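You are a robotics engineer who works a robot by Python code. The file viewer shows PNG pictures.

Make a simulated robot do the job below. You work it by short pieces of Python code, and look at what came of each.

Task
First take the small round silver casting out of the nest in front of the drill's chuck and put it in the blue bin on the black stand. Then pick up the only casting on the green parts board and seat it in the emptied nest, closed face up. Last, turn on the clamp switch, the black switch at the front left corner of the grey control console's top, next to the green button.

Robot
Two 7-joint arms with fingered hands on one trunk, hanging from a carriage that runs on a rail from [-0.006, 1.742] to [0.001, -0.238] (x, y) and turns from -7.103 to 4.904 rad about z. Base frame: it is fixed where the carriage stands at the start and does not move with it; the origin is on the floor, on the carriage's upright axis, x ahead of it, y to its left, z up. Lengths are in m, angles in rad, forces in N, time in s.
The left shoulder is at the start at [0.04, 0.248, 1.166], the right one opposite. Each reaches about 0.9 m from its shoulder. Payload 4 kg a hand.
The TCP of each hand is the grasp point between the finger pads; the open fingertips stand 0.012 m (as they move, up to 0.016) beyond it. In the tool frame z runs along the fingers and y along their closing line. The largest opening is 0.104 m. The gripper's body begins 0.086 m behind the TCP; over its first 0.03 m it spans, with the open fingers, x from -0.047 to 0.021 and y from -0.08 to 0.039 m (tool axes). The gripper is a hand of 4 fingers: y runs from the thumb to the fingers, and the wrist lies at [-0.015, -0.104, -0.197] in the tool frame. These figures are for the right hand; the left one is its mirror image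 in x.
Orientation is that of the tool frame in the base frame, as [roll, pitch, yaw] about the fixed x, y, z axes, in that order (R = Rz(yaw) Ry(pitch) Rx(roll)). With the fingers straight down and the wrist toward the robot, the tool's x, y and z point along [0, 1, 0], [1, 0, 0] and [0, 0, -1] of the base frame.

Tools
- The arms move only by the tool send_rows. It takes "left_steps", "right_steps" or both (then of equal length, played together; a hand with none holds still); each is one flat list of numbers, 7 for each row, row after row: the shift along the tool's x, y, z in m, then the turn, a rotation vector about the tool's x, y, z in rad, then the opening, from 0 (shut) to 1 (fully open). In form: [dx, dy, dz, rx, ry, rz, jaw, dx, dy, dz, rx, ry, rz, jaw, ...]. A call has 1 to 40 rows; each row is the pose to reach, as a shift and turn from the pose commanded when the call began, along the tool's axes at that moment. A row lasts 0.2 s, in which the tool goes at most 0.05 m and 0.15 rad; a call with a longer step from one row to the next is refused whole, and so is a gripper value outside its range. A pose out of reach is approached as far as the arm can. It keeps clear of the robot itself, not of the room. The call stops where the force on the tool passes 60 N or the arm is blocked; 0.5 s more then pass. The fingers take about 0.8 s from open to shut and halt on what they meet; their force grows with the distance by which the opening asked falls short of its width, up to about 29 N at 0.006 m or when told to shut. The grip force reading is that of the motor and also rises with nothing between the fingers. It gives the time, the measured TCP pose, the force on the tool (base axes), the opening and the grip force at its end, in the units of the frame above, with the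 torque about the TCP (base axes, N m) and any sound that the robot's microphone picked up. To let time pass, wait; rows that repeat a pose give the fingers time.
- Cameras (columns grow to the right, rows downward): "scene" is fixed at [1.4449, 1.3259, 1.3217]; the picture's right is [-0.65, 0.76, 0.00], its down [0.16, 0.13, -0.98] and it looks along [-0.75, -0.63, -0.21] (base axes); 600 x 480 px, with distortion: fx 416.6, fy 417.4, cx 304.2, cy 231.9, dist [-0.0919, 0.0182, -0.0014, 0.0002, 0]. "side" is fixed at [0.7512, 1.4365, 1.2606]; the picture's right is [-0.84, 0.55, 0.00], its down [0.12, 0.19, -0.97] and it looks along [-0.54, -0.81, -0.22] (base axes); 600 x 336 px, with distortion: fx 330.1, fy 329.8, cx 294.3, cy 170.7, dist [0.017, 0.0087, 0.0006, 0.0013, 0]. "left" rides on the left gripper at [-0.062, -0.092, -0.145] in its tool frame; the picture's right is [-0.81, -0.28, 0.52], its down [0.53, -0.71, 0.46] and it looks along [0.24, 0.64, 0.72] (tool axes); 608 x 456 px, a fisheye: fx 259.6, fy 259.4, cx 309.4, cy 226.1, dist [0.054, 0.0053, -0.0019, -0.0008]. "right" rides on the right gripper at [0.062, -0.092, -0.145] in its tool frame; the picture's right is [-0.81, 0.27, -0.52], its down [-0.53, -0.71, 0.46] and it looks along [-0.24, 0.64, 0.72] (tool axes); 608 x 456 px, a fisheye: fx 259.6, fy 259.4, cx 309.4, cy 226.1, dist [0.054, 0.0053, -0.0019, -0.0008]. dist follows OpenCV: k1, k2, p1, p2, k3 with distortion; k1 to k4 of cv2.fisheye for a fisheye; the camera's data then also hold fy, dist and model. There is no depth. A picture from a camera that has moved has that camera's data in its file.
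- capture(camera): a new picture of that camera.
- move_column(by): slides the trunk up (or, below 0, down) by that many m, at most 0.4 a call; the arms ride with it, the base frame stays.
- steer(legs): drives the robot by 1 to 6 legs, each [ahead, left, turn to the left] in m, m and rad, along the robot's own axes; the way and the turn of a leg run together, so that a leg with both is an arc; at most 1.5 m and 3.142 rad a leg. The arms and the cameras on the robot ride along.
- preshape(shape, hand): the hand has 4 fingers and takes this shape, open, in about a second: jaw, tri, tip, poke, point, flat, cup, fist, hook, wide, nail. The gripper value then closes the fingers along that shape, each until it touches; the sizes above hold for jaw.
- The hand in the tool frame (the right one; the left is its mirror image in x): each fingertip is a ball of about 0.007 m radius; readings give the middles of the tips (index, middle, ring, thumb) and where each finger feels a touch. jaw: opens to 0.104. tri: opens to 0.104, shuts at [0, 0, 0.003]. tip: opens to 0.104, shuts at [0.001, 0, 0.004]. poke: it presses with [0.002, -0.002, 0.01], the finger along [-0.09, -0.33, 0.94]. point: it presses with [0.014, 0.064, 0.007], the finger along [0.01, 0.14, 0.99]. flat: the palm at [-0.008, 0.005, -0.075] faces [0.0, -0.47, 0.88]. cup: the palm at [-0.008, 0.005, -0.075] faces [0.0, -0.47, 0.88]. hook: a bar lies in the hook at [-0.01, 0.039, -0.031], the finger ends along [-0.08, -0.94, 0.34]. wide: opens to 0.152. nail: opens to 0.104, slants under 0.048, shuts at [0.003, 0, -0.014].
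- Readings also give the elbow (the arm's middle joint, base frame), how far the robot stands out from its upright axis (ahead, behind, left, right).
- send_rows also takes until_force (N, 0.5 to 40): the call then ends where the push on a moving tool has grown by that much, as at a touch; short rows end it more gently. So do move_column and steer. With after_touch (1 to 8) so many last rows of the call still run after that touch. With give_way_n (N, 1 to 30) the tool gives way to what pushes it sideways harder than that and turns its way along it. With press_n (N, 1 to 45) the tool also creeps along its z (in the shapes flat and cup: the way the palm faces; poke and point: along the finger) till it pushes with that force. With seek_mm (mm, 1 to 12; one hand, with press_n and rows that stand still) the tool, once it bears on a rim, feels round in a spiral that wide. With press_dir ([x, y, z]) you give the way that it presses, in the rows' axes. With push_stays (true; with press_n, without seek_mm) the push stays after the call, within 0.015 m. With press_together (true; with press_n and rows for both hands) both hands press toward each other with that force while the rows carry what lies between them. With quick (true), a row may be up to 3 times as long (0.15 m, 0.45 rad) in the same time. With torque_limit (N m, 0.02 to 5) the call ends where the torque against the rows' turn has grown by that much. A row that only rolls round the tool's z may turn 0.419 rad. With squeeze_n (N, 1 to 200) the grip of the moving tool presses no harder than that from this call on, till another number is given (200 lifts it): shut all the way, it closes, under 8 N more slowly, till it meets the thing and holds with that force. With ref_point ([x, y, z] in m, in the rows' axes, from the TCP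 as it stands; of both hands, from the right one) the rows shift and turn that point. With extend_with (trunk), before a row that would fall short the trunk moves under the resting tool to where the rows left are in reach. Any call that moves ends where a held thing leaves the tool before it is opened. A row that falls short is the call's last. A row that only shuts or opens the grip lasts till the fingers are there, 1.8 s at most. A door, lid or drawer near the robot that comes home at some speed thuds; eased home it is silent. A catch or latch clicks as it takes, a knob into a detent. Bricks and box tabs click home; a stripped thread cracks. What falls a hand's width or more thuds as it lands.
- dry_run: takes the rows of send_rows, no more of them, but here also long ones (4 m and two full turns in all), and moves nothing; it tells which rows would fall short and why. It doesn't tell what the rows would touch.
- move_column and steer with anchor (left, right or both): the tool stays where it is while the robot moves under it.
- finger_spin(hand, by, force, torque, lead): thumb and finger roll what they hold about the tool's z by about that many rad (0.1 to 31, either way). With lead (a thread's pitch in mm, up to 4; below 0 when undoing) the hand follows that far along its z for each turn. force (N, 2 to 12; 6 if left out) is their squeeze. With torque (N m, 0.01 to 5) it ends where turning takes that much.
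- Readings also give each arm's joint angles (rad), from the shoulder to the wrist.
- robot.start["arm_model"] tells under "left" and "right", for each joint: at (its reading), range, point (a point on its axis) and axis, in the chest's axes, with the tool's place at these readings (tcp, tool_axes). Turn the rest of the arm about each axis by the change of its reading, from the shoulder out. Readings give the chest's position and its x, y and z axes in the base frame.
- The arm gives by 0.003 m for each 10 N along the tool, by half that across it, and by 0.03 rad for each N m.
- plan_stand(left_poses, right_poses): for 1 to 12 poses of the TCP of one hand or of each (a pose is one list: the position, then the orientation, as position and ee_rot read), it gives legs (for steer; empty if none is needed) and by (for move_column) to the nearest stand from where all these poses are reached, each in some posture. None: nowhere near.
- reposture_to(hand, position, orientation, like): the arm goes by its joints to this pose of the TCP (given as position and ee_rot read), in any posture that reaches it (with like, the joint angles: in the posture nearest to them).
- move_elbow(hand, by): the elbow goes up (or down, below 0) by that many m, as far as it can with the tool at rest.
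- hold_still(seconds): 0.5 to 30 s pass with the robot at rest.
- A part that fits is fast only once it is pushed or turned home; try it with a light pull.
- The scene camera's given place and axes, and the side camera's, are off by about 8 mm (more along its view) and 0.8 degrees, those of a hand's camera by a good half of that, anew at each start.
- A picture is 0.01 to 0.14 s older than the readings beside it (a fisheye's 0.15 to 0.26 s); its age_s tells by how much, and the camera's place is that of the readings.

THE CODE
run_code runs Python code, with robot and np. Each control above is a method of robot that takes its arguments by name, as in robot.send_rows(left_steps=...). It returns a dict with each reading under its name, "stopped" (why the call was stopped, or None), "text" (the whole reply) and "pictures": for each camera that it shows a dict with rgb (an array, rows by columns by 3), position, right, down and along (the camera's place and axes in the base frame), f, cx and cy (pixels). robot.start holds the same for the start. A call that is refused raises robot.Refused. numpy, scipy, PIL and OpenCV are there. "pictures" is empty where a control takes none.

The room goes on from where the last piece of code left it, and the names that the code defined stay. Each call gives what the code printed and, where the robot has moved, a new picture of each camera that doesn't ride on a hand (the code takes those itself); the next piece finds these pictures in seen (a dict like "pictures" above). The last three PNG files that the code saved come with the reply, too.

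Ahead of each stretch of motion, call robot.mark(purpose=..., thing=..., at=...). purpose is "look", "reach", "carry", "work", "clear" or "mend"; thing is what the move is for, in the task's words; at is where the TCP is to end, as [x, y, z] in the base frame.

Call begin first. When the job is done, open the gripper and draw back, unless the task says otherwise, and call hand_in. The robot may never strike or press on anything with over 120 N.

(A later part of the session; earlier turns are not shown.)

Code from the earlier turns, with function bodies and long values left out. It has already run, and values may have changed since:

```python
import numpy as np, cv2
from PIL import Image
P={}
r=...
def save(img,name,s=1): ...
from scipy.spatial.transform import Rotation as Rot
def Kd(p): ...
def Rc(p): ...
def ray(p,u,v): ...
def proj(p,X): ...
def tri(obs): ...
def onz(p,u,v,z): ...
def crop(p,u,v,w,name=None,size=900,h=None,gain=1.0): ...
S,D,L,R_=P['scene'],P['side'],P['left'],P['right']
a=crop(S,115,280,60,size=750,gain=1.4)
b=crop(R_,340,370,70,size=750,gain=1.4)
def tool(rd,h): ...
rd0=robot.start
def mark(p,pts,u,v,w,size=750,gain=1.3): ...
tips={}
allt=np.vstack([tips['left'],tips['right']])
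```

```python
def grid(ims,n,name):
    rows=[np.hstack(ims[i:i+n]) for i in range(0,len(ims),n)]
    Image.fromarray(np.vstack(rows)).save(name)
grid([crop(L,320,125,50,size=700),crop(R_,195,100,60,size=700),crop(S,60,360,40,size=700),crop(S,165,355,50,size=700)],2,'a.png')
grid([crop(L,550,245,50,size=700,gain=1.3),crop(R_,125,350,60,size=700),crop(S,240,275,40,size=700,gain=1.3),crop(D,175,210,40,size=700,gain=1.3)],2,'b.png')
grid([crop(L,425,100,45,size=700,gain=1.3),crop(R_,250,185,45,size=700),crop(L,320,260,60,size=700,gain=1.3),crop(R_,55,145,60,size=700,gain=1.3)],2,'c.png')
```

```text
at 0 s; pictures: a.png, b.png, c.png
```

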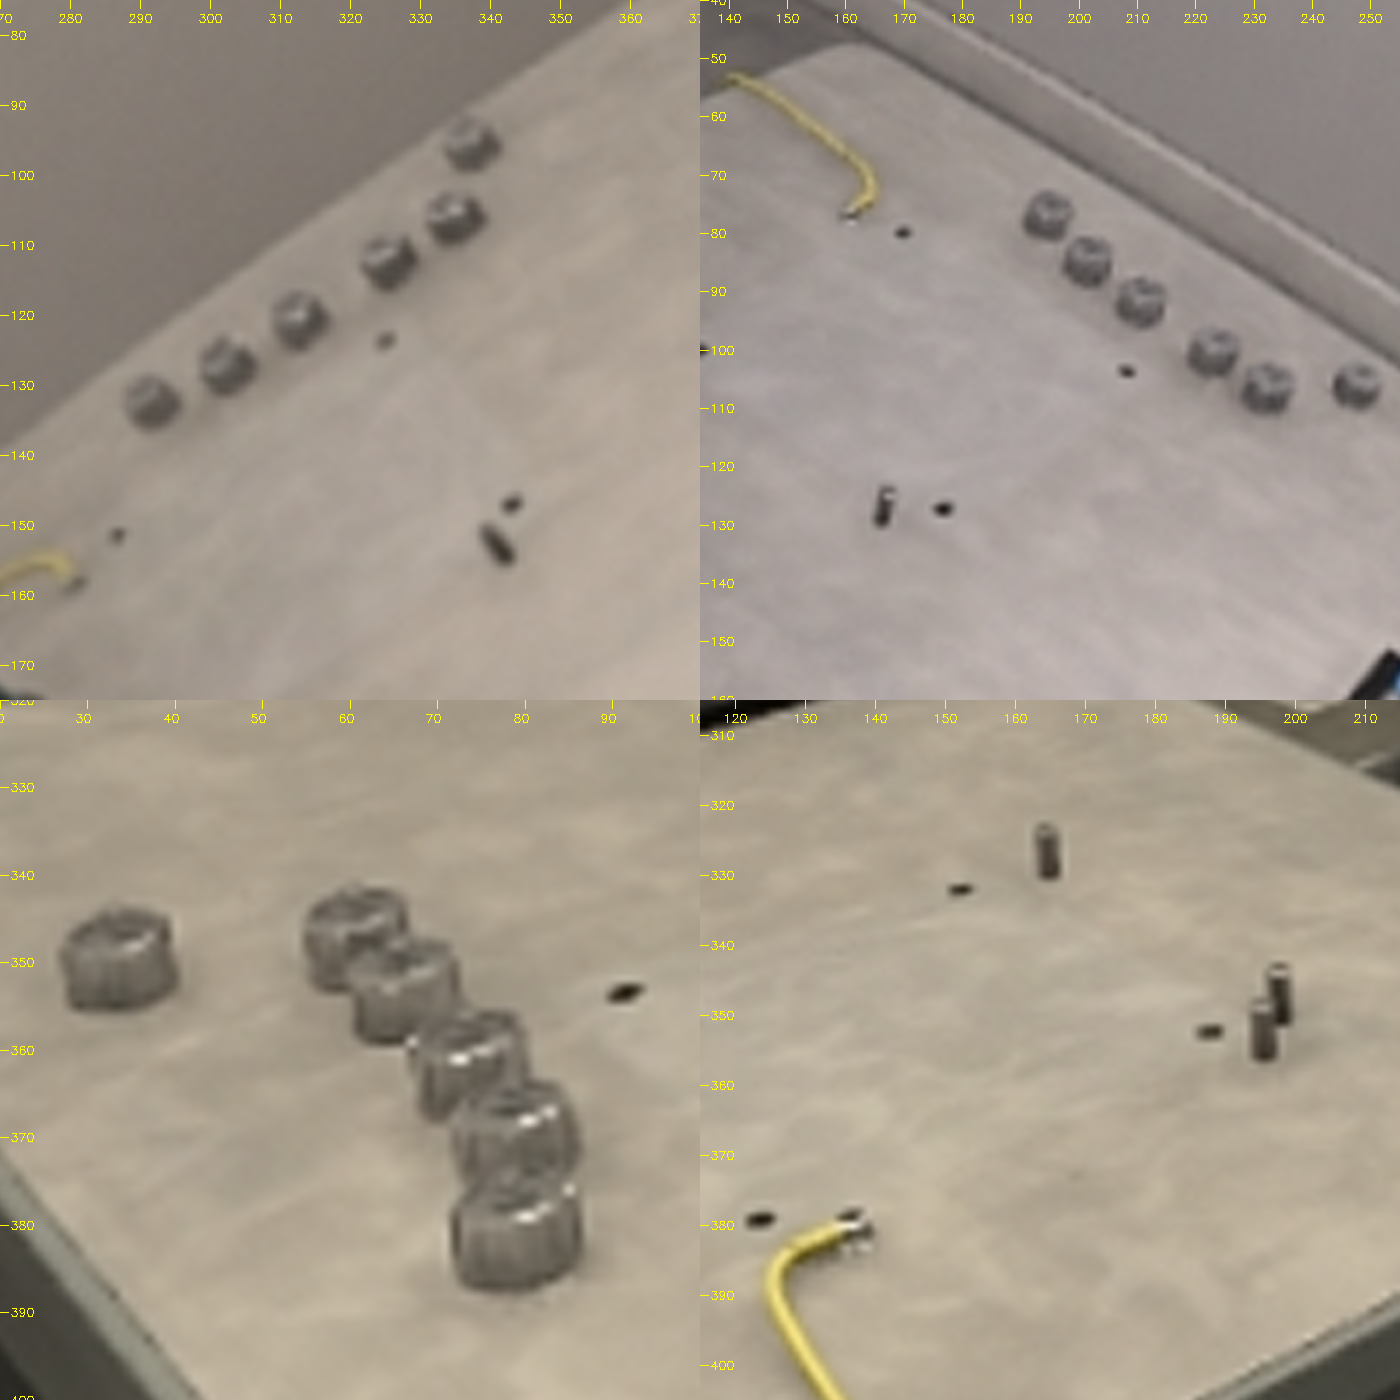

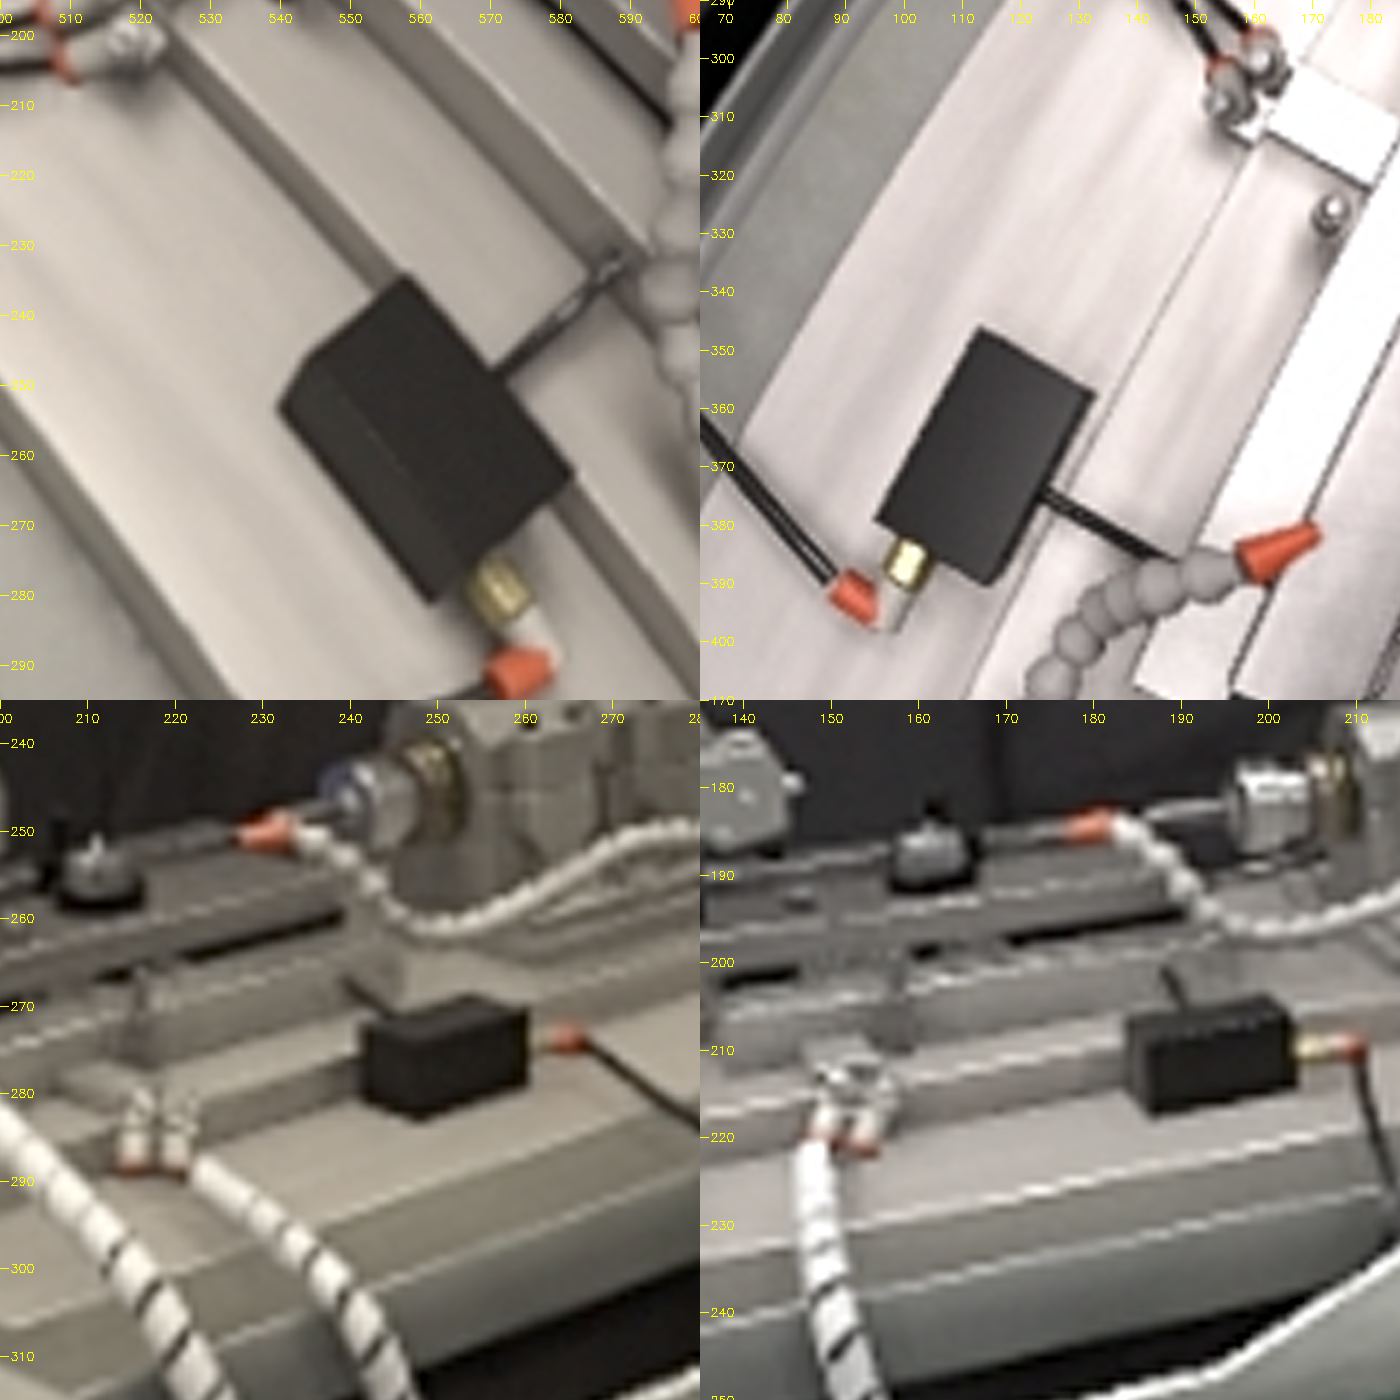

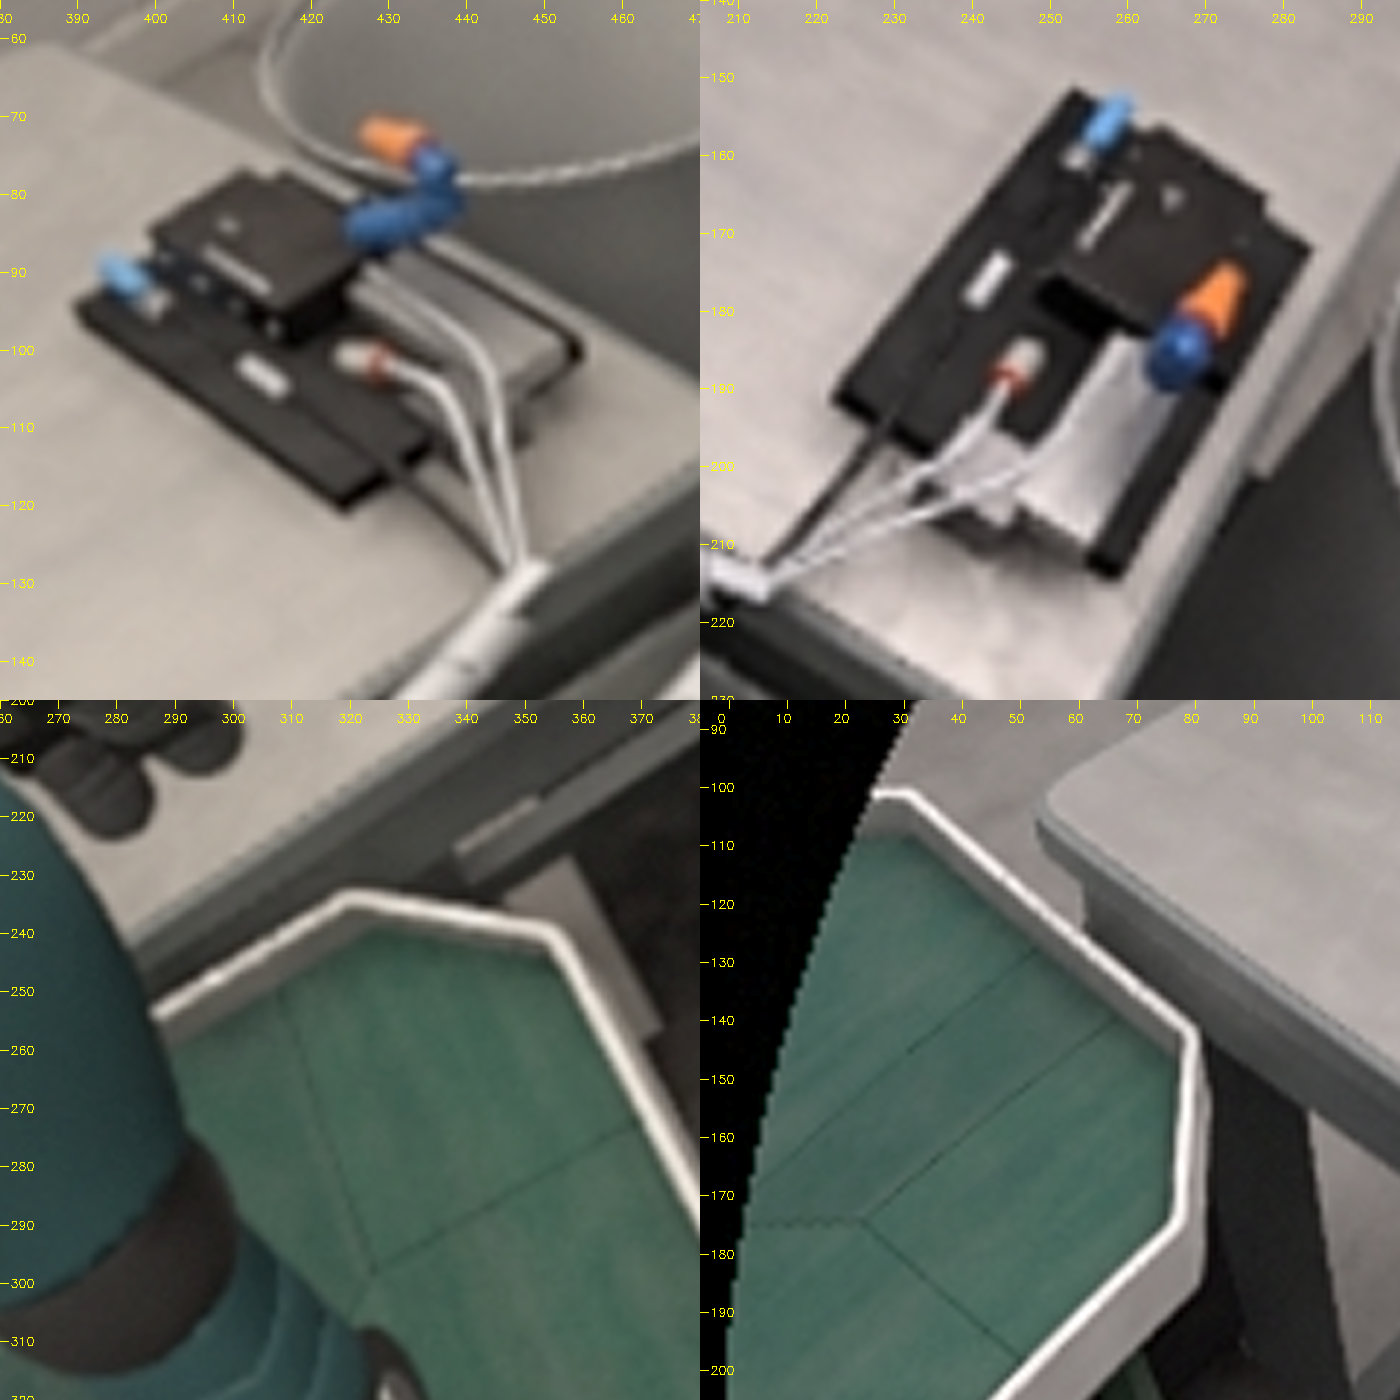

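```python
grid([crop(S,300,345,55,size=700,gain=1.2),crop(D,135,285,50,size=700,gain=1.2),crop(S,390,310,60,size=700,gain=1.3),crop(D,45,225,45,size=700,gain=1.3)],2,'a.png')
grid([crop(L,550,90,55,size=700,gain=1.4),crop(R_,240,290,55,size=700,gain=1.0),crop(D,100,200,50,size=700,gain=1.3),crop(R_,140,100,25,size=700)],2,'b.png')
```

```text
at 0 s; pictures: a.png, b.png
```

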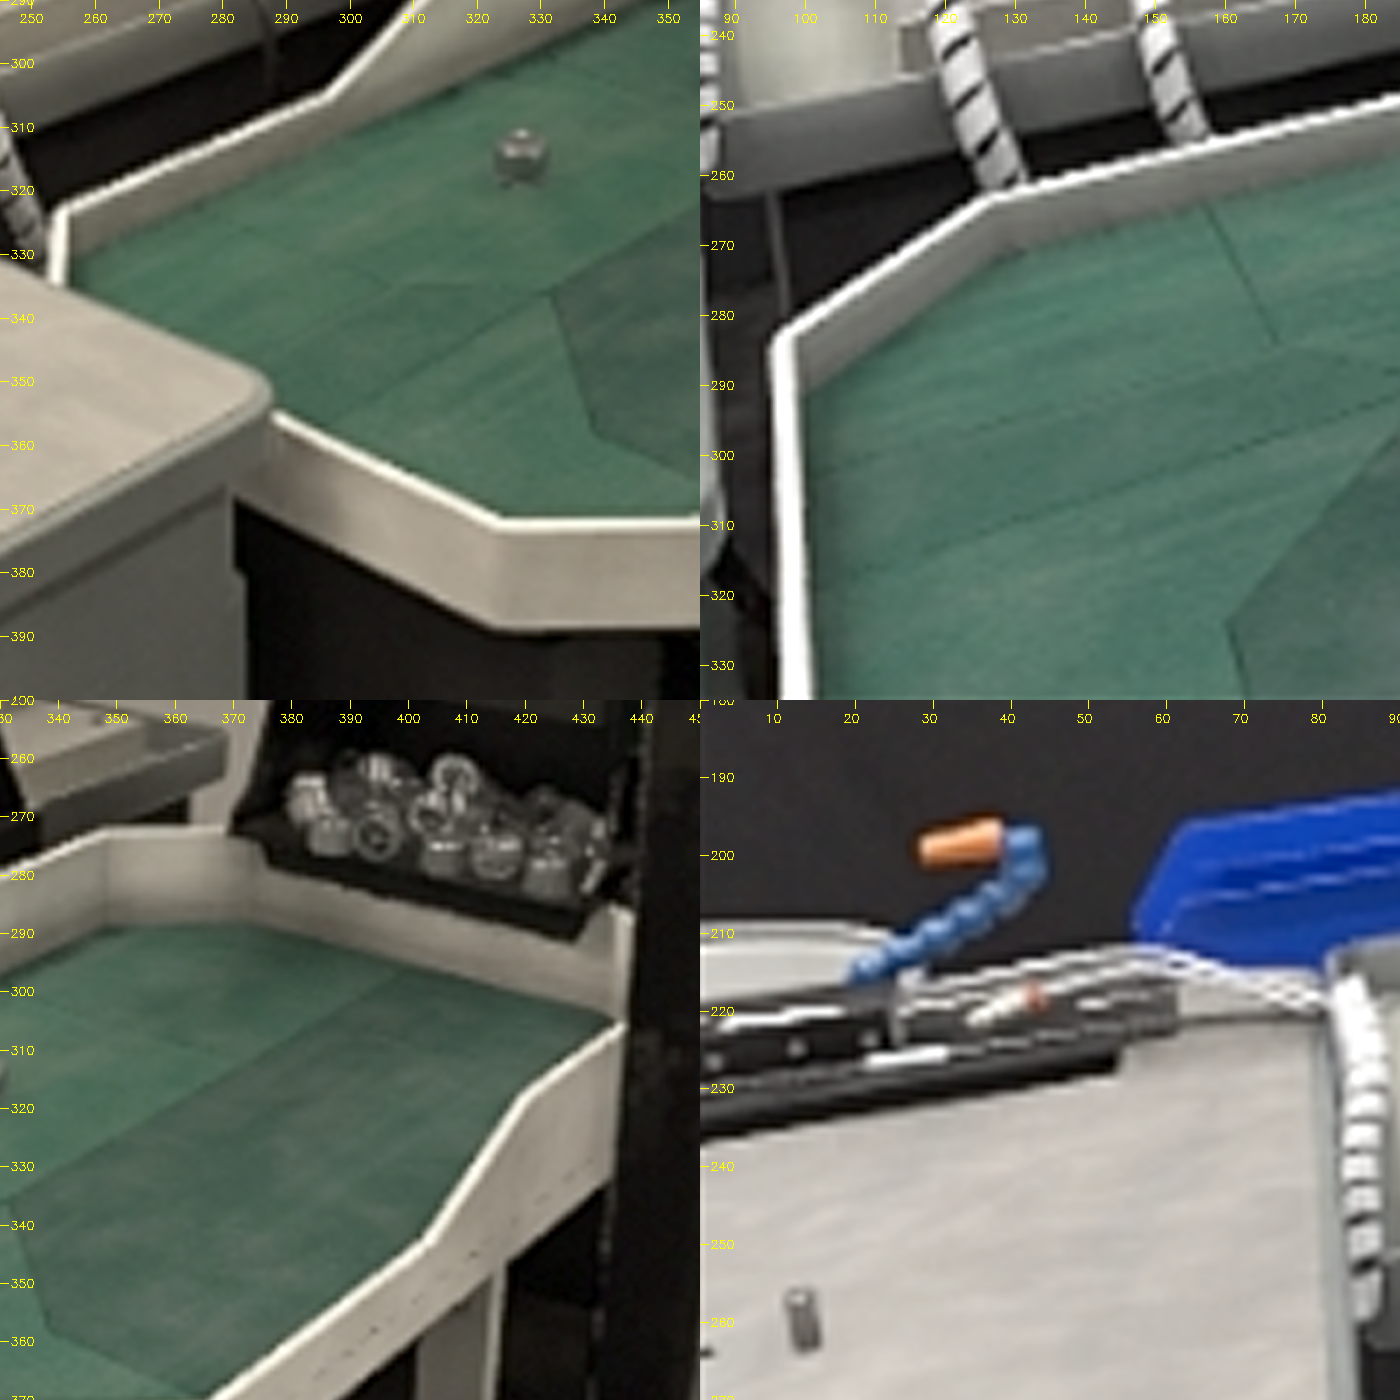

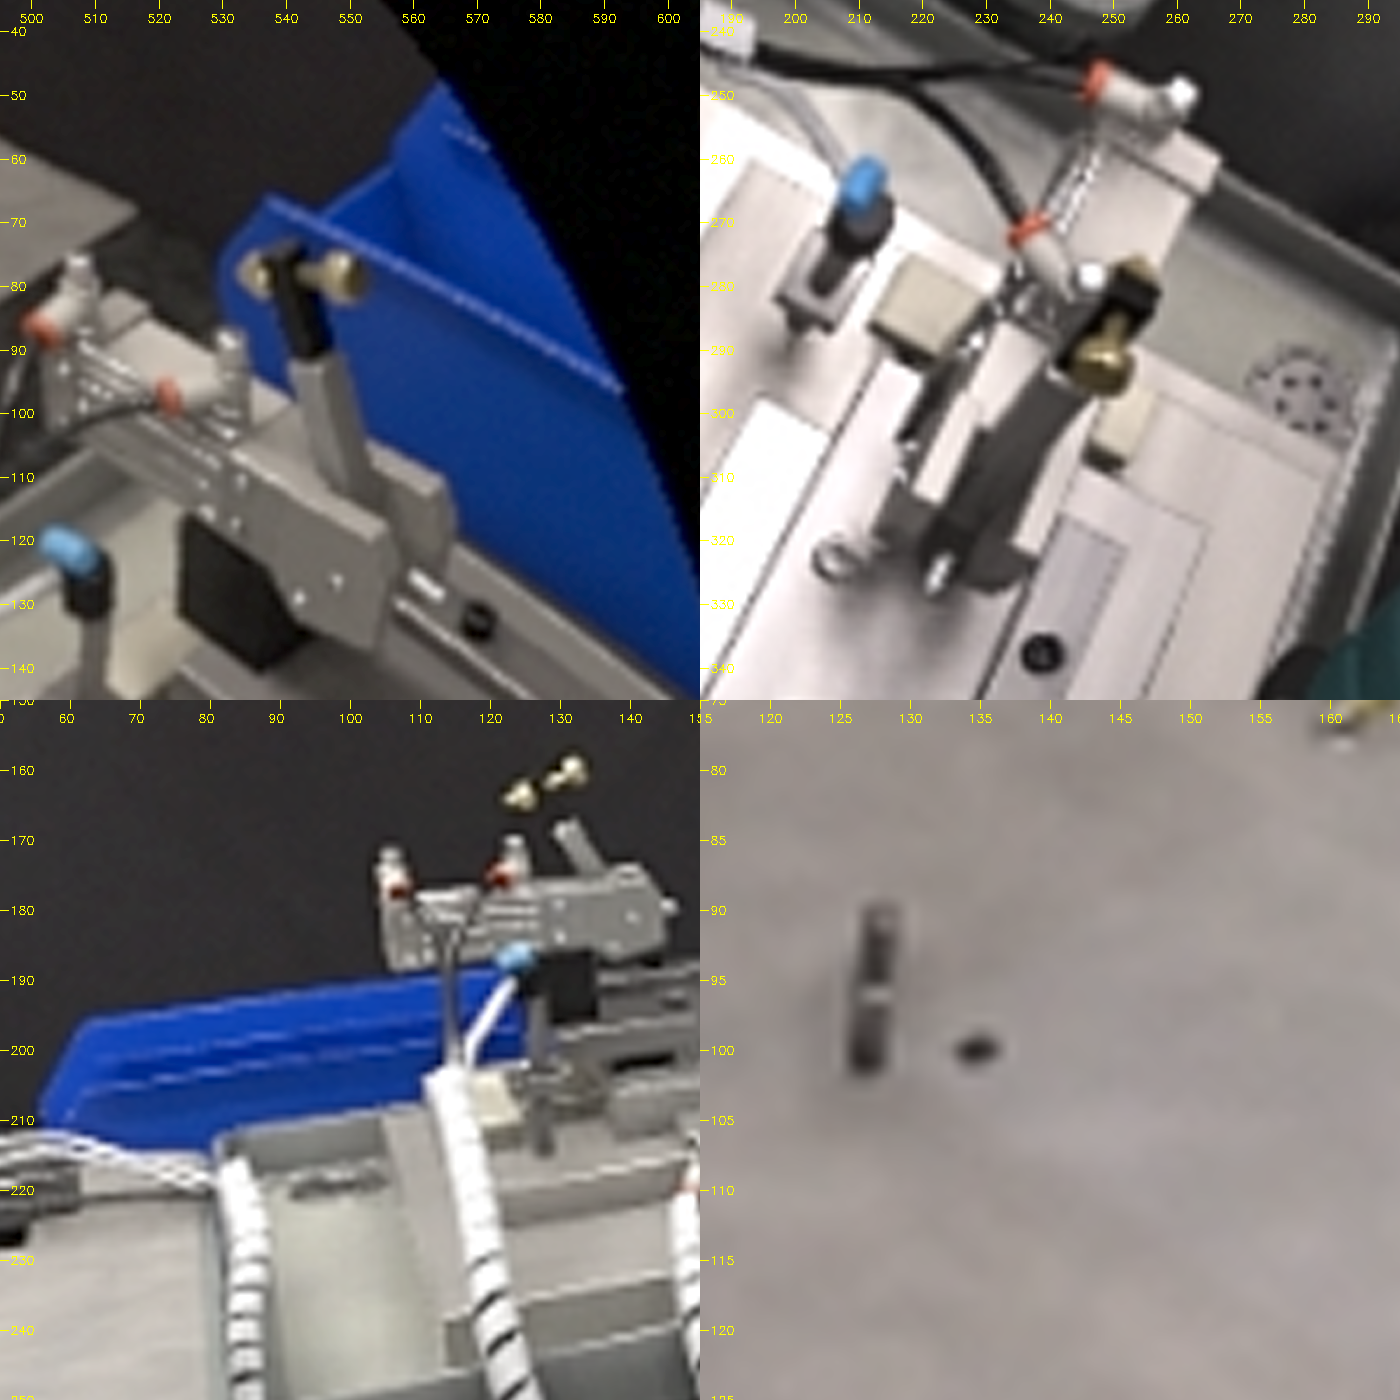

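```python
from scipy.optimize import least_squares
V={'S':(S,'scene'),'D':(D,'side'),'L0':(L,'left'),'R0':(R_,'right')}
OB={
'nesttop':{'R0':(204.2,358.7),'L0':(583.7,159.3),'S':(210.9,251.5),'D':(161.5,184.3)},
'boardtop':{'L0':(351.6,345.6),'S':(327,311.3),'D':(213.8,258.5)},
'nozzle':{'R0':(171,381.3),'L0':(597,189),'S':(227,250.7),'D':(177,184.7)},
'blue':{'R0':(210.7,263.8),'L0':(506.2,121.5),'S':(189.5,255.5),'D':(123.5,186.7)},
'bolt':{'R0':(225.3,376.2),'L0':(602,149)},
'bolt2':{'R0':(238.8,337.6),'L0':(570.2,132)},
'bolt3':{'R0':(206,322.7),'L0':(551,150)},
'h1':{'L0':(325,123.7),'R0':(208.3,103.7),'S':(91.5,353.4)},
'h2':{'L0':(343.2,146.9),'R0':(176.8,127.3),'S':(152.2,332)},
'h3':{'L0':(286.8,151.5),'R0':(169.9,79.9),'S':(123.7,379.2)},
'h4':{'L0':(298.7,178.5),'R0':(134.8,99.9),'S':(187.8,352.3)},
'pin1':{'L0':(341,152.8),'R0':(166.6,126.8),'S':(164.6,326.6),'D':(13.3,259.8)},
'c1':{'L0':(337.3,95.6),'R0':(247.6,106),'S':(33.6,349.8)},
'c6':{'L0':(291.7,132.4),'R0':(194.8,77),'S':(79,380.8)},
'boxA':{'L0':(557.8,233.7),'R0':(132.8,357.6),'S':(241,271.6),'D':(183.7,206.2)},
'boxB':{'L0':(582.2,262.7),'R0':(114.4,390.5),'S':(254,268.6),'D':(200,203.5)},
'boxC':{'L0':(539.7,253),'S':(248,283.3),'D':(187,217.6)},
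'boxD':{'L0':(561.4,281.5),'S':(260.3,278.8),'D':(203.3,214.2)},
'boxE':{'L0':(543.7,245.8),'R0':(113,346)},
'org':{'L0':(574,291),'R0':(91.5,392.6),'S':(264.8,273.7),'D':(209.5,209.7)},
'org2':{'L0':(430.5,72.6),'R0':(271.5,178.5),'S':(116.7,272),'D':(34,198.5)},
'plA':{'L0':(424.3,121.3),'R0':(222,192),'S':(145.7,300.3),'D':(53.8,227.3)},
'plW':{'L0':(413.8,103.3),'R0':(242,176),'S':(122.5,300.3),'D':(26.8,226)},
'rimA':{'L0':(354.8,240),'R0':(77,174),'S':(254.8,323.3),'D':(126,263.3)},
'rimB':{'L0':(320,233.8),'R0':(79.3,142.7),'D':(97,283.5)},
'rimC':{'R0':(31,101),'S':(323.5,372.3)},
'seam':{'L0':(324.3,298.3),'R0':(23,174.2),'D':(167.7,284.3)},
'brass':{'L0':(549,78.3),'R0':(248.5,293),'S':(188.5,226.3),'D':(131.7,160)},
'fitA':{'L0':(507.3,76.5),'R0':(260.7,249.8),'S':(167.7,240.5),'D':(105.8,171.7)},
'fitB':{'L0':(531.3,88),'R0':(246.5,278.3),'S':(182,237.7),'D':(123.5,170.2)},
'binA':{'L0':(537,66),'S':(90.5,283),'D':(64,205)},
'binB':{'L0':(564.5,47.5),'S':(72.5,273.3),'D':(62.7,195.5)},
'binC':{'R0':(377.7,405.5),'S':(138,258.7)},
'binD':{'R0':(326.5,390.5),'S':(159,266.2)},
'sw':{'S':(520,242.5),'D':(507.2,201)},
'green':{'S':(525,242),'D':(519,200.8)},
'bluebtn':{'S':(529,239),'D':(530.2,197.3)},
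'estop':{'S':(537.2,228),'D':(552,184.8)},
'cornFL':{'S':(533,255),'D':(520.3,218.7)},
'cornFR':{'S':(554,235.7),'D':(578,196.7)},
'sw4':{'S':(511,227),'D':(515.8,180.7)},
'reg':{'S':(505.5,216.8),'D':(514,168)},
}
# known points: (X, view, uv, sigma px)
KN=[(tips['left'][0],'L0',(294.3,205.5),1),(tips['left'][1],'L0',(278.8,216.3),1),(tips['left'][3],'L0',(336,347),3),
(tips['right'][0],'R0',(316.5,216.8),1),(tips['right'][1],'R0',(333,229),1),(tips['right'][2],'R0',(352.3,236),1.5),(tips['right'][3],'R0',(270,375),3),
(tips['right'][0],'S',(187,172),.7),(tips['right'][1],'S',(183.8,172.4),.7),(tips['right'][3],'S',(213,170.3),.7),
(tips['left'][0],'S',(288.4,192.5),.7),(tips['left'][1],'S',(292,193.6),.7),(tips['left'][2],'S',(296.5,192.2),.7),
(tips['right'][0],'D',(126.5,107.3),.7),(tips['right'][3],'D',(159.8,107),.7),
(tips['left'][2],'D',(183.2,128.8),.7),(tips['left'][3],'D',(220.8,127.3),.7)]
CAMS=['scene','side','left','right']
def corr(p,c):
    q=dict(p);R0=Rc(p);R1=R0@Rot.from_rotvec(c[3:6]).as_matrix()
    q['position']=p['position']+R0@c[:3];q['right'],q['down'],q['along']=R1.T;return q
def BA(verbose=True,vs=0.0007,vr=0.0015):
    names=list(OB);vn=list(V)
    X0=np.array([tri([(V[v][0],*uv[:2]) for v,uv in OB[n].items()])[0] for n in names])
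    byv={v:[(i,OB[n][v]) for i,n in enumerate(names) if v in OB[n]] for v in vn}
    nv=len(vn)
    def unpack(x): return x[:24].reshape(4,6),x[24:24+6*nv].reshape(nv,6),x[24+6*nv:].reshape(-1,3)
    def f(x,rep=False):
        C,E,X=unpack(x);res=[];out=[]
        for k,v in enumerate(vn):
            q=corr(V[v][0],C[CAMS.index(V[v][1])]+E[k])
            if byv[v]:
                idx=[i for i,_ in byv[v]];uv=np.array([u[:2] for _,u in byv[v]]);sg=np.array([u[2] if len(u)>2 else 0.5 for _,u in byv[v]])
                e=proj(q,X[idx])-uv;res.append((e/sg[:,None]).ravel())
                if rep: out+= [(v,names[i],ee.round(1)) for i,ee in zip(idx,e) if np.abs(ee).max()>1.0]
            for Xk,vv,uv,s in KN:
                if vv==v:
                    e=proj(q,Xk)[0]-uv;res.append(e/s)
                    if rep: out.append((v,'known',e.round(1)))
        for i in range(4):
            res.append(C[i]/np.array([.008]*3+[.014]*3 if i<2 else [.005]*3+[.009]*3))
        res.append((E/np.array([vs]*3+[vr]*3)).ravel())
        return out if rep else np.concatenate(res)
    x0=np.concatenate([np.zeros(24+6*nv),X0.ravel()])
    s=least_squares(f,x0,loss='soft_l1',f_scale=2,x_scale=0.01)
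    C,E,X=unpack(s.x)
    cov=np.linalg.inv(s.jac.T@s.jac);sd=np.sqrt(np.diag(cov))[24+6*nv:].reshape(-1,3)
    global CC,PT,SD,VC
    CC=dict(zip(CAMS,C));PT=dict(zip(names,X));SD=dict(zip(names,sd));VC={v:corr(V[v][0],CC[V[v][1]]+E[k]) for k,v in enumerate(vn)}
    if verbose:
        for c in CAMS: print(c,(CC[c][:3]*1000).round(1),np.degrees(CC[c][3:]).round(2))
        for o in f(s.x,True): print(o)
        print('cost',s.cost)
np.set_printoptions(precision=4,suppress=True)
BA()
for n in PT: print(n,PT[n],(SD[n]*1000).round(1))
```

```text
scene [ 0.8 -1.9  0.1] [-0.02 -0.14 -0.16]
side [ 3.9  2.9 -6.5] [ 0.72 -0.12 -0.18]
left [-0.4 10.9 -1.6] [-0.05  0.34  0.28]
right [ 3.9 -3.4 12.8] [-0.23  0.2  -0.24]
('S', 'known', array([0.4, 0. ]))
('S', 'known', array([ 0.6, -0.2]))
('S', 'known', array([-0.4, -0.6]))
('S', 'known', array([1. , 0.3]))
('S', 'known', array([1.1, 0.1]))
('S', 'known', array([0.6, 0.6]))
('D', 'known', array([0.2, 0.4]))
('D', 'known', array([-0.5, -0.2]))
('D', 'known', array([-0.2, -0.4]))
('D', 'known', array([-1.1, -0.5]))
('L0', 'known', array([-0.4,  0.5]))
('L0', 'known', array([0.6, 0.2]))
('L0', 'known', array([-1.2, -5.9]))
('R0', 'known', array([0.1, 0.6]))
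('R0', 'known', array([-0. , -0.3]))
('R0', 'known', array([0.5, 1.1]))
('R0', 'known', array([ 3.3, -5. ]))
cost 37.57624789421227
nesttop [0.4851 0.0324 0.9136] [1.6 1.3 1.9]
boardtop [0.4645 0.5875 0.8126] [2.1 1.6 1.8]
nozzle [0.4292 0.0645 0.9132] [1.6 1.2 1.8]
blue [0.6295 0.098  0.9404] [1.6 1.1 1.6]
bolt [ 0.4734 -0.0104  0.9203] [1.7 1.5 2.5]
bolt2 [ 0.5465 -0.0092  0.9056] [1.8 1.6 2.7]
bolt3 [0.545  0.0542 0.8991] [1.8 1.3 2.5]
h1 [1.1062 0.3824 0.8478] [2.8 2.2 2.9]
h2 [0.9461 0.3822 0.8476] [2.5 1.9 2.4]
h3 [1.106  0.5429 0.8469] [2.9 2.4 3. ]
h4 [0.9459 0.5427 0.847 ] [2.6 2.1 2.4]
pin1 [0.9179 0.3975 0.8577] [2.2 1.8 2.2]
c1 [1.2026 0.2844 0.8569] [2.9 2.4 3.3]
c6 [1.1793 0.4956 0.8552] [3.  2.5 3.2]
boxA [0.4299 0.14   0.8399] [1.8 1.3 2. ]
boxB [0.3619 0.1409 0.8398] [1.9 1.3 1.9]
boxC [0.4288 0.1784 0.8037] [2.  1.7 2.1]
boxD [0.3617 0.1787 0.8045] [2.  1.7 2.3]
boxE [0.4296 0.1796 0.8406] [1.9 1.3 2.5]
org [0.3336 0.1768 0.8191] [1.9 1.3 2. ]
org2 [0.8916 0.0841 0.9365] [2.  1.6 2.2]
plA [0.8449 0.1671 0.8505] [2.1 1.6 2.1]
plW [0.9121 0.1496 0.8652] [2.2 1.7 2.3]
rimA [0.6789 0.4857 0.8152] [2.1 1.6 1.8]
rimB [0.7507 0.5573 0.8146] [2.3 1.9 2. ]
rimC [0.7603 0.8033 0.8139] [2.9 2.4 2.4]
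seam [0.5997 0.6163 0.7912] [2.2 1.9 1.9]
brass [0.5843 0.0333 1.0285] [1.3 1.  1.5]
fitA [0.6769 0.0389 0.9921] [1.5 1.2 1.7]
fitB [0.6179 0.0389 0.9931] [1.4 1.1 1.6]
binA [ 0.835  -0.2855  0.8016] [2.6 3.5 2.9]
binB [ 0.8398 -0.4573  0.8031] [2.8 4.3 3.2]
binC [ 0.535  -0.4696  0.8025] [2.9 4.4 3.6]
binD [ 0.5329 -0.2872  0.8023] [2.6 3.1 3.2]
sw [-0.4541  0.9297  0.9211] [17.8  6.8  6.5]
green [-0.5274  0.9351  0.911 ] [20.   7.2  7. ]
bluebtn [-0.6163  0.9332  0.9091] [22.7  7.7  7.5]
estop [-0.7946  0.9314  0.9322] [28.9  8.7  8.3]
cornFL [-0.399   0.9971  0.8891] [17.5  6.2  6.7]
cornFR [-0.8186  1.0078  0.8995] [32.2  8.3  9.3]
sw4 [-0.7869  0.809   0.9235] [25.6  9.4  7.9]
reg [-0.8913  0.7514  0.9565] [28.  10.5  8. ]
at 0 s; pictures: none, as the robot has not moved
```

```python
def ortho(p,cx,cy,z,w,size=750,gain=1.0,st=0.01):
    # up = +x, left = +y
    a=(np.arange(size)-size/2)*2*w/size
    X=cx-a[:,None]+0*a[None,:];Y=cy-a[None,:]+0*a[:,None]
    uv=proj(p,np.stack([X.ravel(),Y.ravel(),np.full(X.size,z)],1)).astype(np.float32).reshape(size,size,2)
    o=cv2.remap(p['rgb'],uv[...,0],uv[...,1],cv2.INTER_CUBIC)
    o=np.ascontiguousarray((255*(o/255.)**(1/gain)).astype(np.uint8))
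    for x in np.arange(np.ceil((cx-w)/st)*st,cx+w,st):
        r=int(size/2-(x-cx)*size/2/w);cv2.line(o,(0,r),(10,r),(255,255,0),1);cv2.putText(o,'%.3f'%x,(12,r+4),0,0.4,(255,255,0),1)
    for y in np.arange(np.ceil((cy-w)/st)*st,cy+w,st):
        c=int(size/2-(y-cy)*size/2/w);cv2.line(o,(c,0),(c,10),(255,255,0),1);cv2.putText(o,'%.3f'%y,(c-18,24),0,0.4,(255,255,0),1)
    return o
grid([ortho(VC['R0'],0.49,0.03,0.90,0.09,st=0.02),ortho(VC['L0'],0.49,0.03,0.90,0.09,st=0.02,gain=1.3)],2,'a.png')
def T(**k): return tri([(VC[v],*uv) for v,uv in k.items()])
print('drilltip',T(R0=(191.5,383),L0=(601.5,178)))
print('fence end',T(R0=(219.5,360),L0=(587,150)))
print('ring base',T(R0=(201.6,359),L0=(581.3,166.5),S=(211.5,257),D=(161.5,190)))
print('clamp pin',T(R0=(221.5,327.5),L0=(564.5,128.5),D=(146.5,179.5)))
print('clamp front low',T(L0=(553.5,137.3),D=(144,187.5),S=(200.5,252.5)))
print('clamp front top',T(L0=(555.5,117),D=(141.5,174),S=(199,242.5)))
for n,uv in {'floor corner':(348,396.5),'floor edge':(359,343)}.items():
    print(n,[onz(VC['R0'],*uv,z) for z in (0.72,0.70,0.68,0.66)])
grid([ortho(VC['R0'],0.65,-0.37,0.802,0.25,st=0.05,gain=1.4),ortho(VC['L0'],0.4645,0.5875,0.81,0.04,st=0.01,gain=1.2)],2,'b.png')
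grid([crop(S,440,130,130,size=750,gain=1.5),crop(D,380,130,130,size=750,gain=1.5)],2,'c.png')
```

```text
drilltip (array([0.4398, 0.0333, 0.9069]), [0.0005, 0.0005])
fence end (array([0.4947, 0.0072, 0.9108]), [0.0004, 0.0004])
ring base (array([0.4849, 0.0323, 0.8918]), [0.0004, 0.0009, 0.0009, 0.0015])
clamp pin (array([0.54  , 0.0322, 0.9438]), [0.0009, 0.0012, 0.0011])
clamp front low (array([0.5504, 0.0486, 0.9217]), [0.003, 0.0072, 0.0056])
clamp front top (array([0.5548, 0.0487, 0.9691]), [0.0026, 0.0036, 0.0049])
floor corner [array([ 0.548 , -0.4237,  0.72  ]), array([ 0.5511, -0.4398,  0.7   ]), array([ 0.5541, -0.456 ,  0.68  ]), array([ 0.5572, -0.4721,  0.66  ])]
floor edge [array([ 0.7222, -0.4208,  0.72  ]), array([ 0.7306, -0.4368,  0.7   ]), array([ 0.739 , -0.4529,  0.68  ]), array([ 0.7474, -0.469 ,  0.66  ])]
at 0 s; pictures: a.png, b.png, c.png
```

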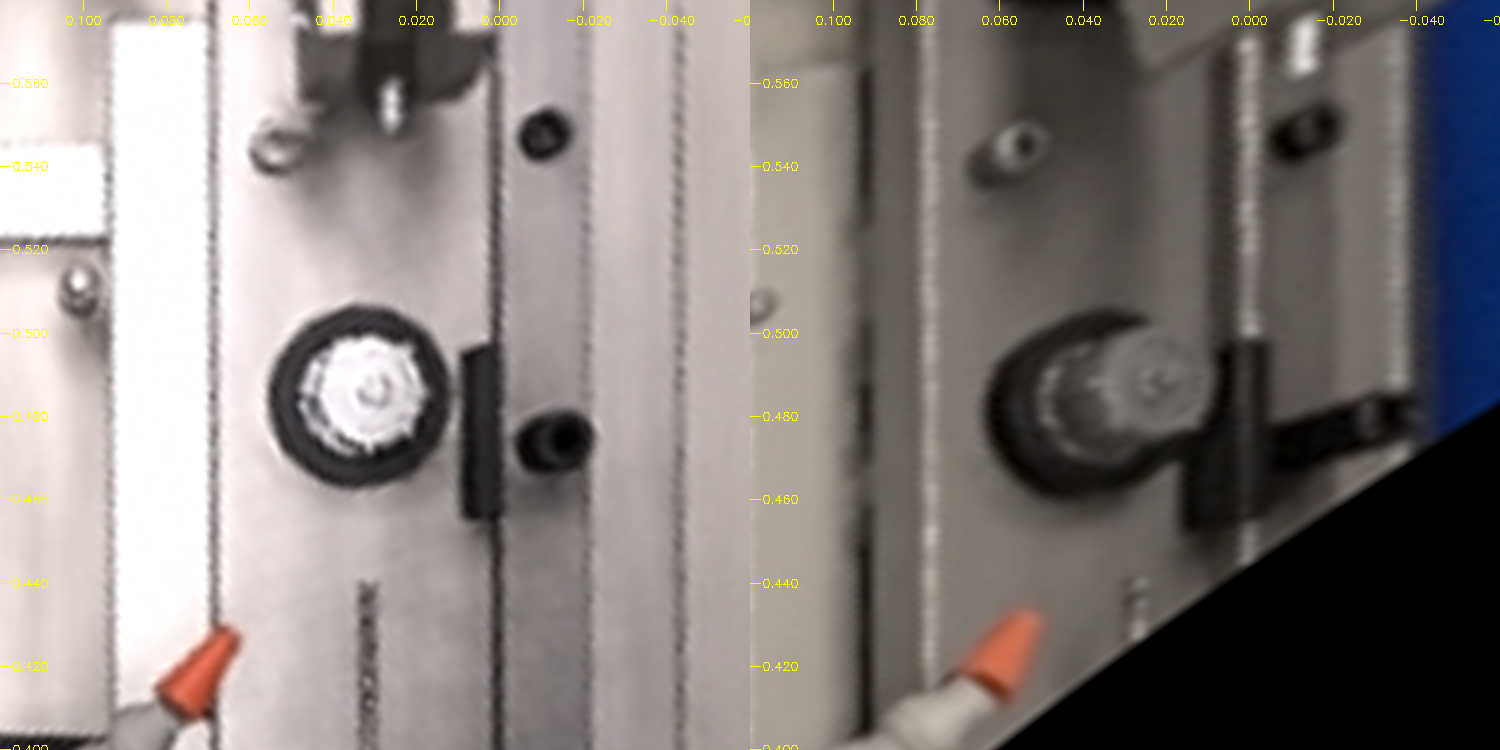

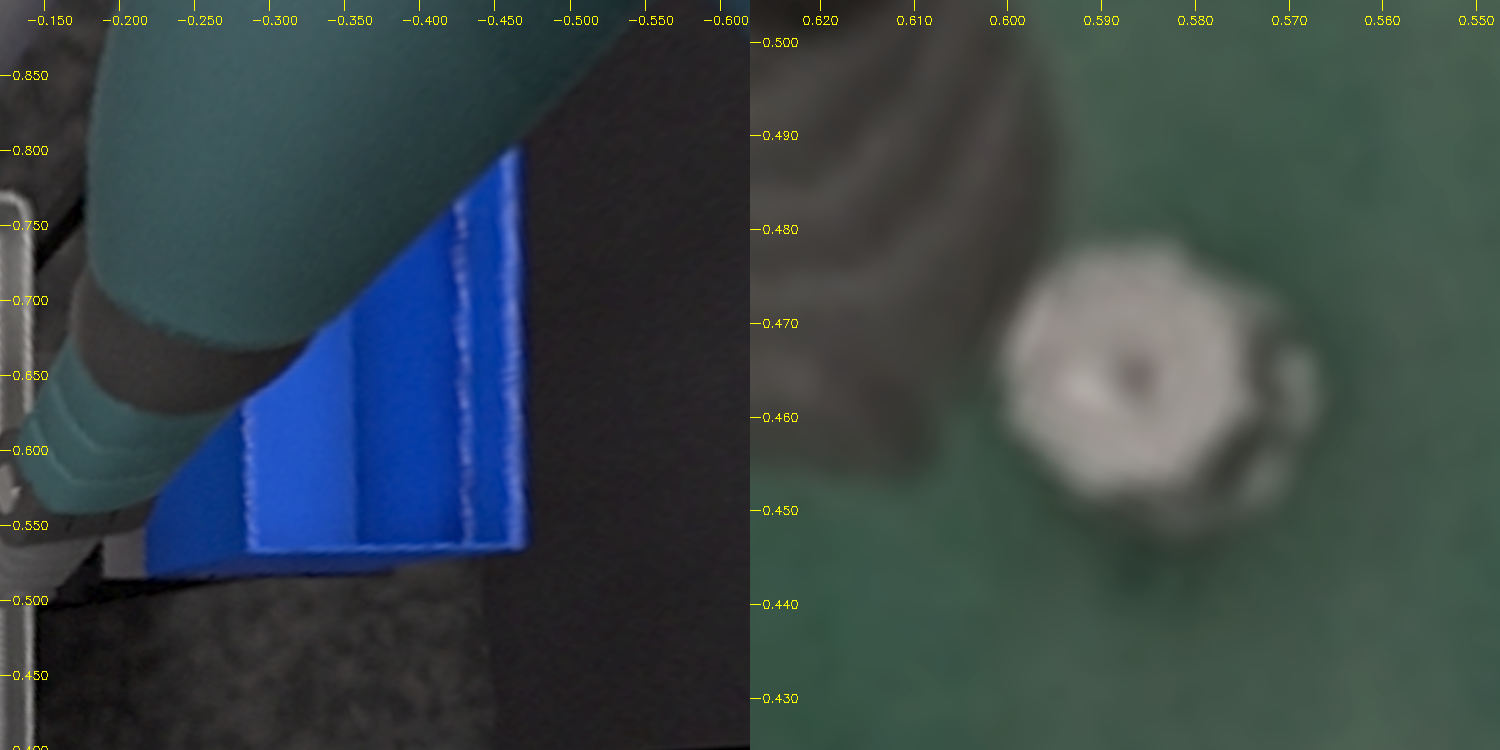

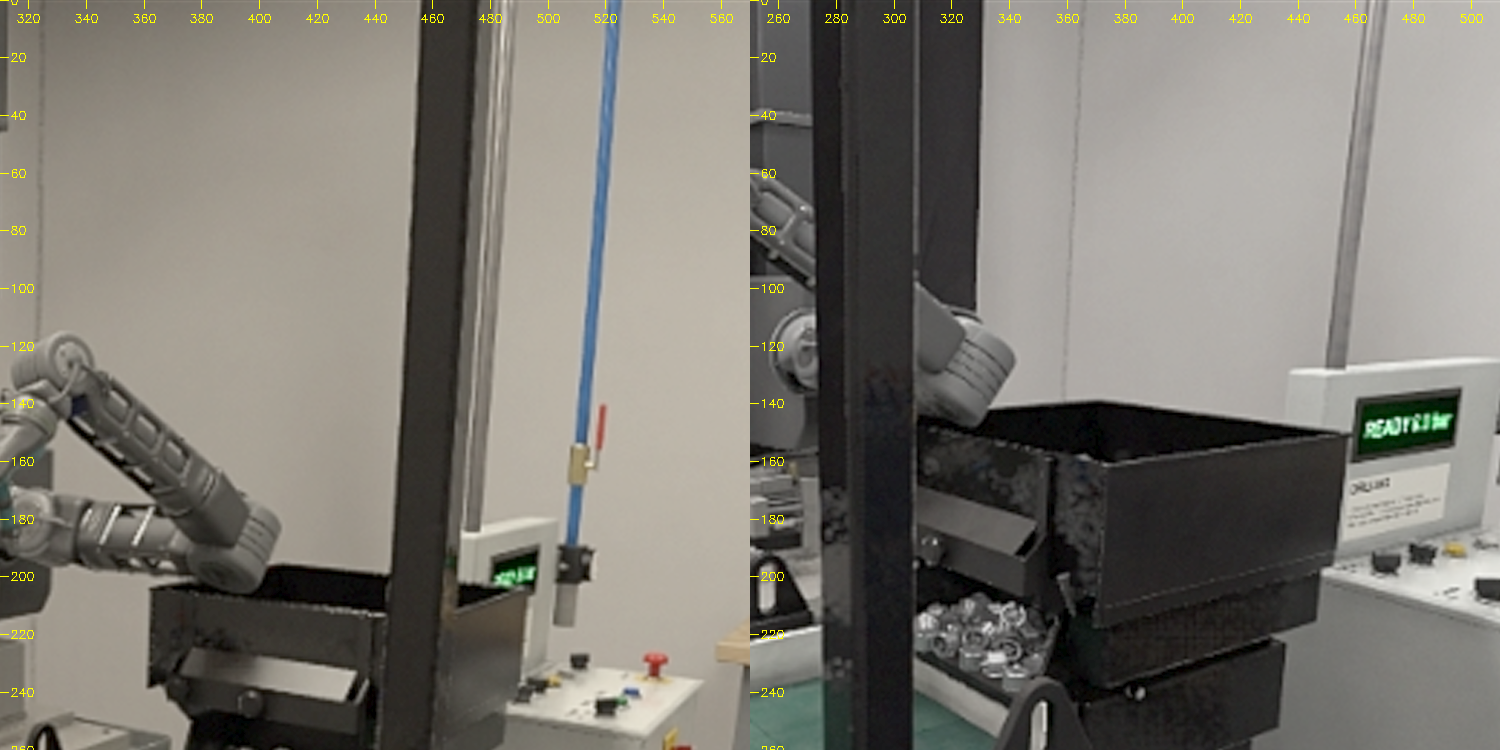

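```python
print('hop back',T(S=(403,196.5),D=(371,139.5)));hr=T(S=(494,204),D=(458,150.5));print('hop right',hr)
z=hr[0][2];print('hop left',onz(VC['S'],362,204,z),'near',onz(VC['D'],374.5,160.5,z))
def vline(a,b):
    (p,u,v),(q,u2,v2)=a,b
    r1=ray(p,u,v)[:2];r2=ray(q,u2,v2)[:2]
    t=np.linalg.solve(np.stack([r1,-r2],1),(q['position']-p['position'])[:2]);return p['position'][:2]+t[0]*r1
print('post',vline((VC['S'],462,100),(VC['D'],291,100)))
print('grey pipe',vline((VC['S'],478,100),(VC['D'],457,100)))
print('blue pipe',vline((VC['S'],515,100),(VC['D'],528,80)))
print('display top L',T(S=(477,185.5),D=(449,130)),'R',T(S=(503,180),D=(511.5,125)))
print('curtain foot',[onz(VC['R0'],366,440,0),onz(VC['R0'],370,408,0)])
print('lug', T(S=(325,251),D=(255,191.5)), 'lug2',onz(VC['D'],352,236,0.95))
import inspect
print(inspect.signature(robot.dry_run) if callable(robot.dry_run) else '')
ST=robot.start
def Rdown(yaw=0,):  # fingers down, tool y along base heading yaw
    return Rot.from_euler('z',yaw).as_matrix()@np.array([[0,1,0],[1,0,0],[0,0,-1.]])
CMD={h:(tool(ST,h)[0],Rdown(0)) for h in ['left','right']}
def rel(h,poses):
    p0,R0=CMD[h];o=[]
    for p,Rm,j in poses:
        o+=list(R0.T@(np.array(p)-p0))+list(Rot.from_matrix(R0.T@Rm).as_rotvec())+[float(j)]
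    return [float(x) for x in o]
d=robot.dry_run(right_steps=rel('right',[((0.485,0.032,1.0),Rdown(0),.5),((0.485,0.032,0.903),Rdown(0),.5),((0.485,0.032,1.05),Rdown(0),.5),((0.62,-0.37,0.9),Rdown(0),.5),((0.64,-0.37,0.69),Rdown(0),.5)]))
print(d)
```

```text
hop back (array([-0.301 ,  0.4389,  1.092 ]), [0.001, 0.001])
hop right (array([-0.2407,  0.8639,  1.1038]), [0.0006, 0.0006])
hop left [0.1148 0.4814 1.1038] near [0.1076 0.8454 1.1038]
post [0.4403 0.9584]
grey pipe [-0.4966  0.688 ]
blue pipe [-0.9235  0.7401]
display top L (array([-0.3568,  0.7551,  1.1572]), [0.0024, 0.0024]) R (array([-0.8647,  0.7278,  1.1509]), [0.0007, 0.0007])
curtain foot [array([ 0.4131, -1.2355,  0.    ]), array([ 0.6259, -1.2094,  0.    ])]
lug (array([0.2392, 0.4034, 0.9333]), [0.0012, 0.0012]) lug2 [0.2453 0.9167 0.95  ]
(**given)
{'stopped': None, 'text': 'every row is in reach\nright fingertips at the last pose, as now bent (base frame): [[0.697, -0.364, 0.687], [0.698, -0.381, 0.686], [0.698, -0.398, 0.69], [0.58, -0.37, 0.688]]', 'every row is in reach': '', 'right fingertips at the last pose, as now bent (base frame)': [[0.697, -0.364, 0.687], [0.698, -0.381, 0.686], [0.698, -0.398, 0.69], [0.58, -0.37, 0.688]], 'pictures': {}}
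at 0 s; pictures: scene, side
```

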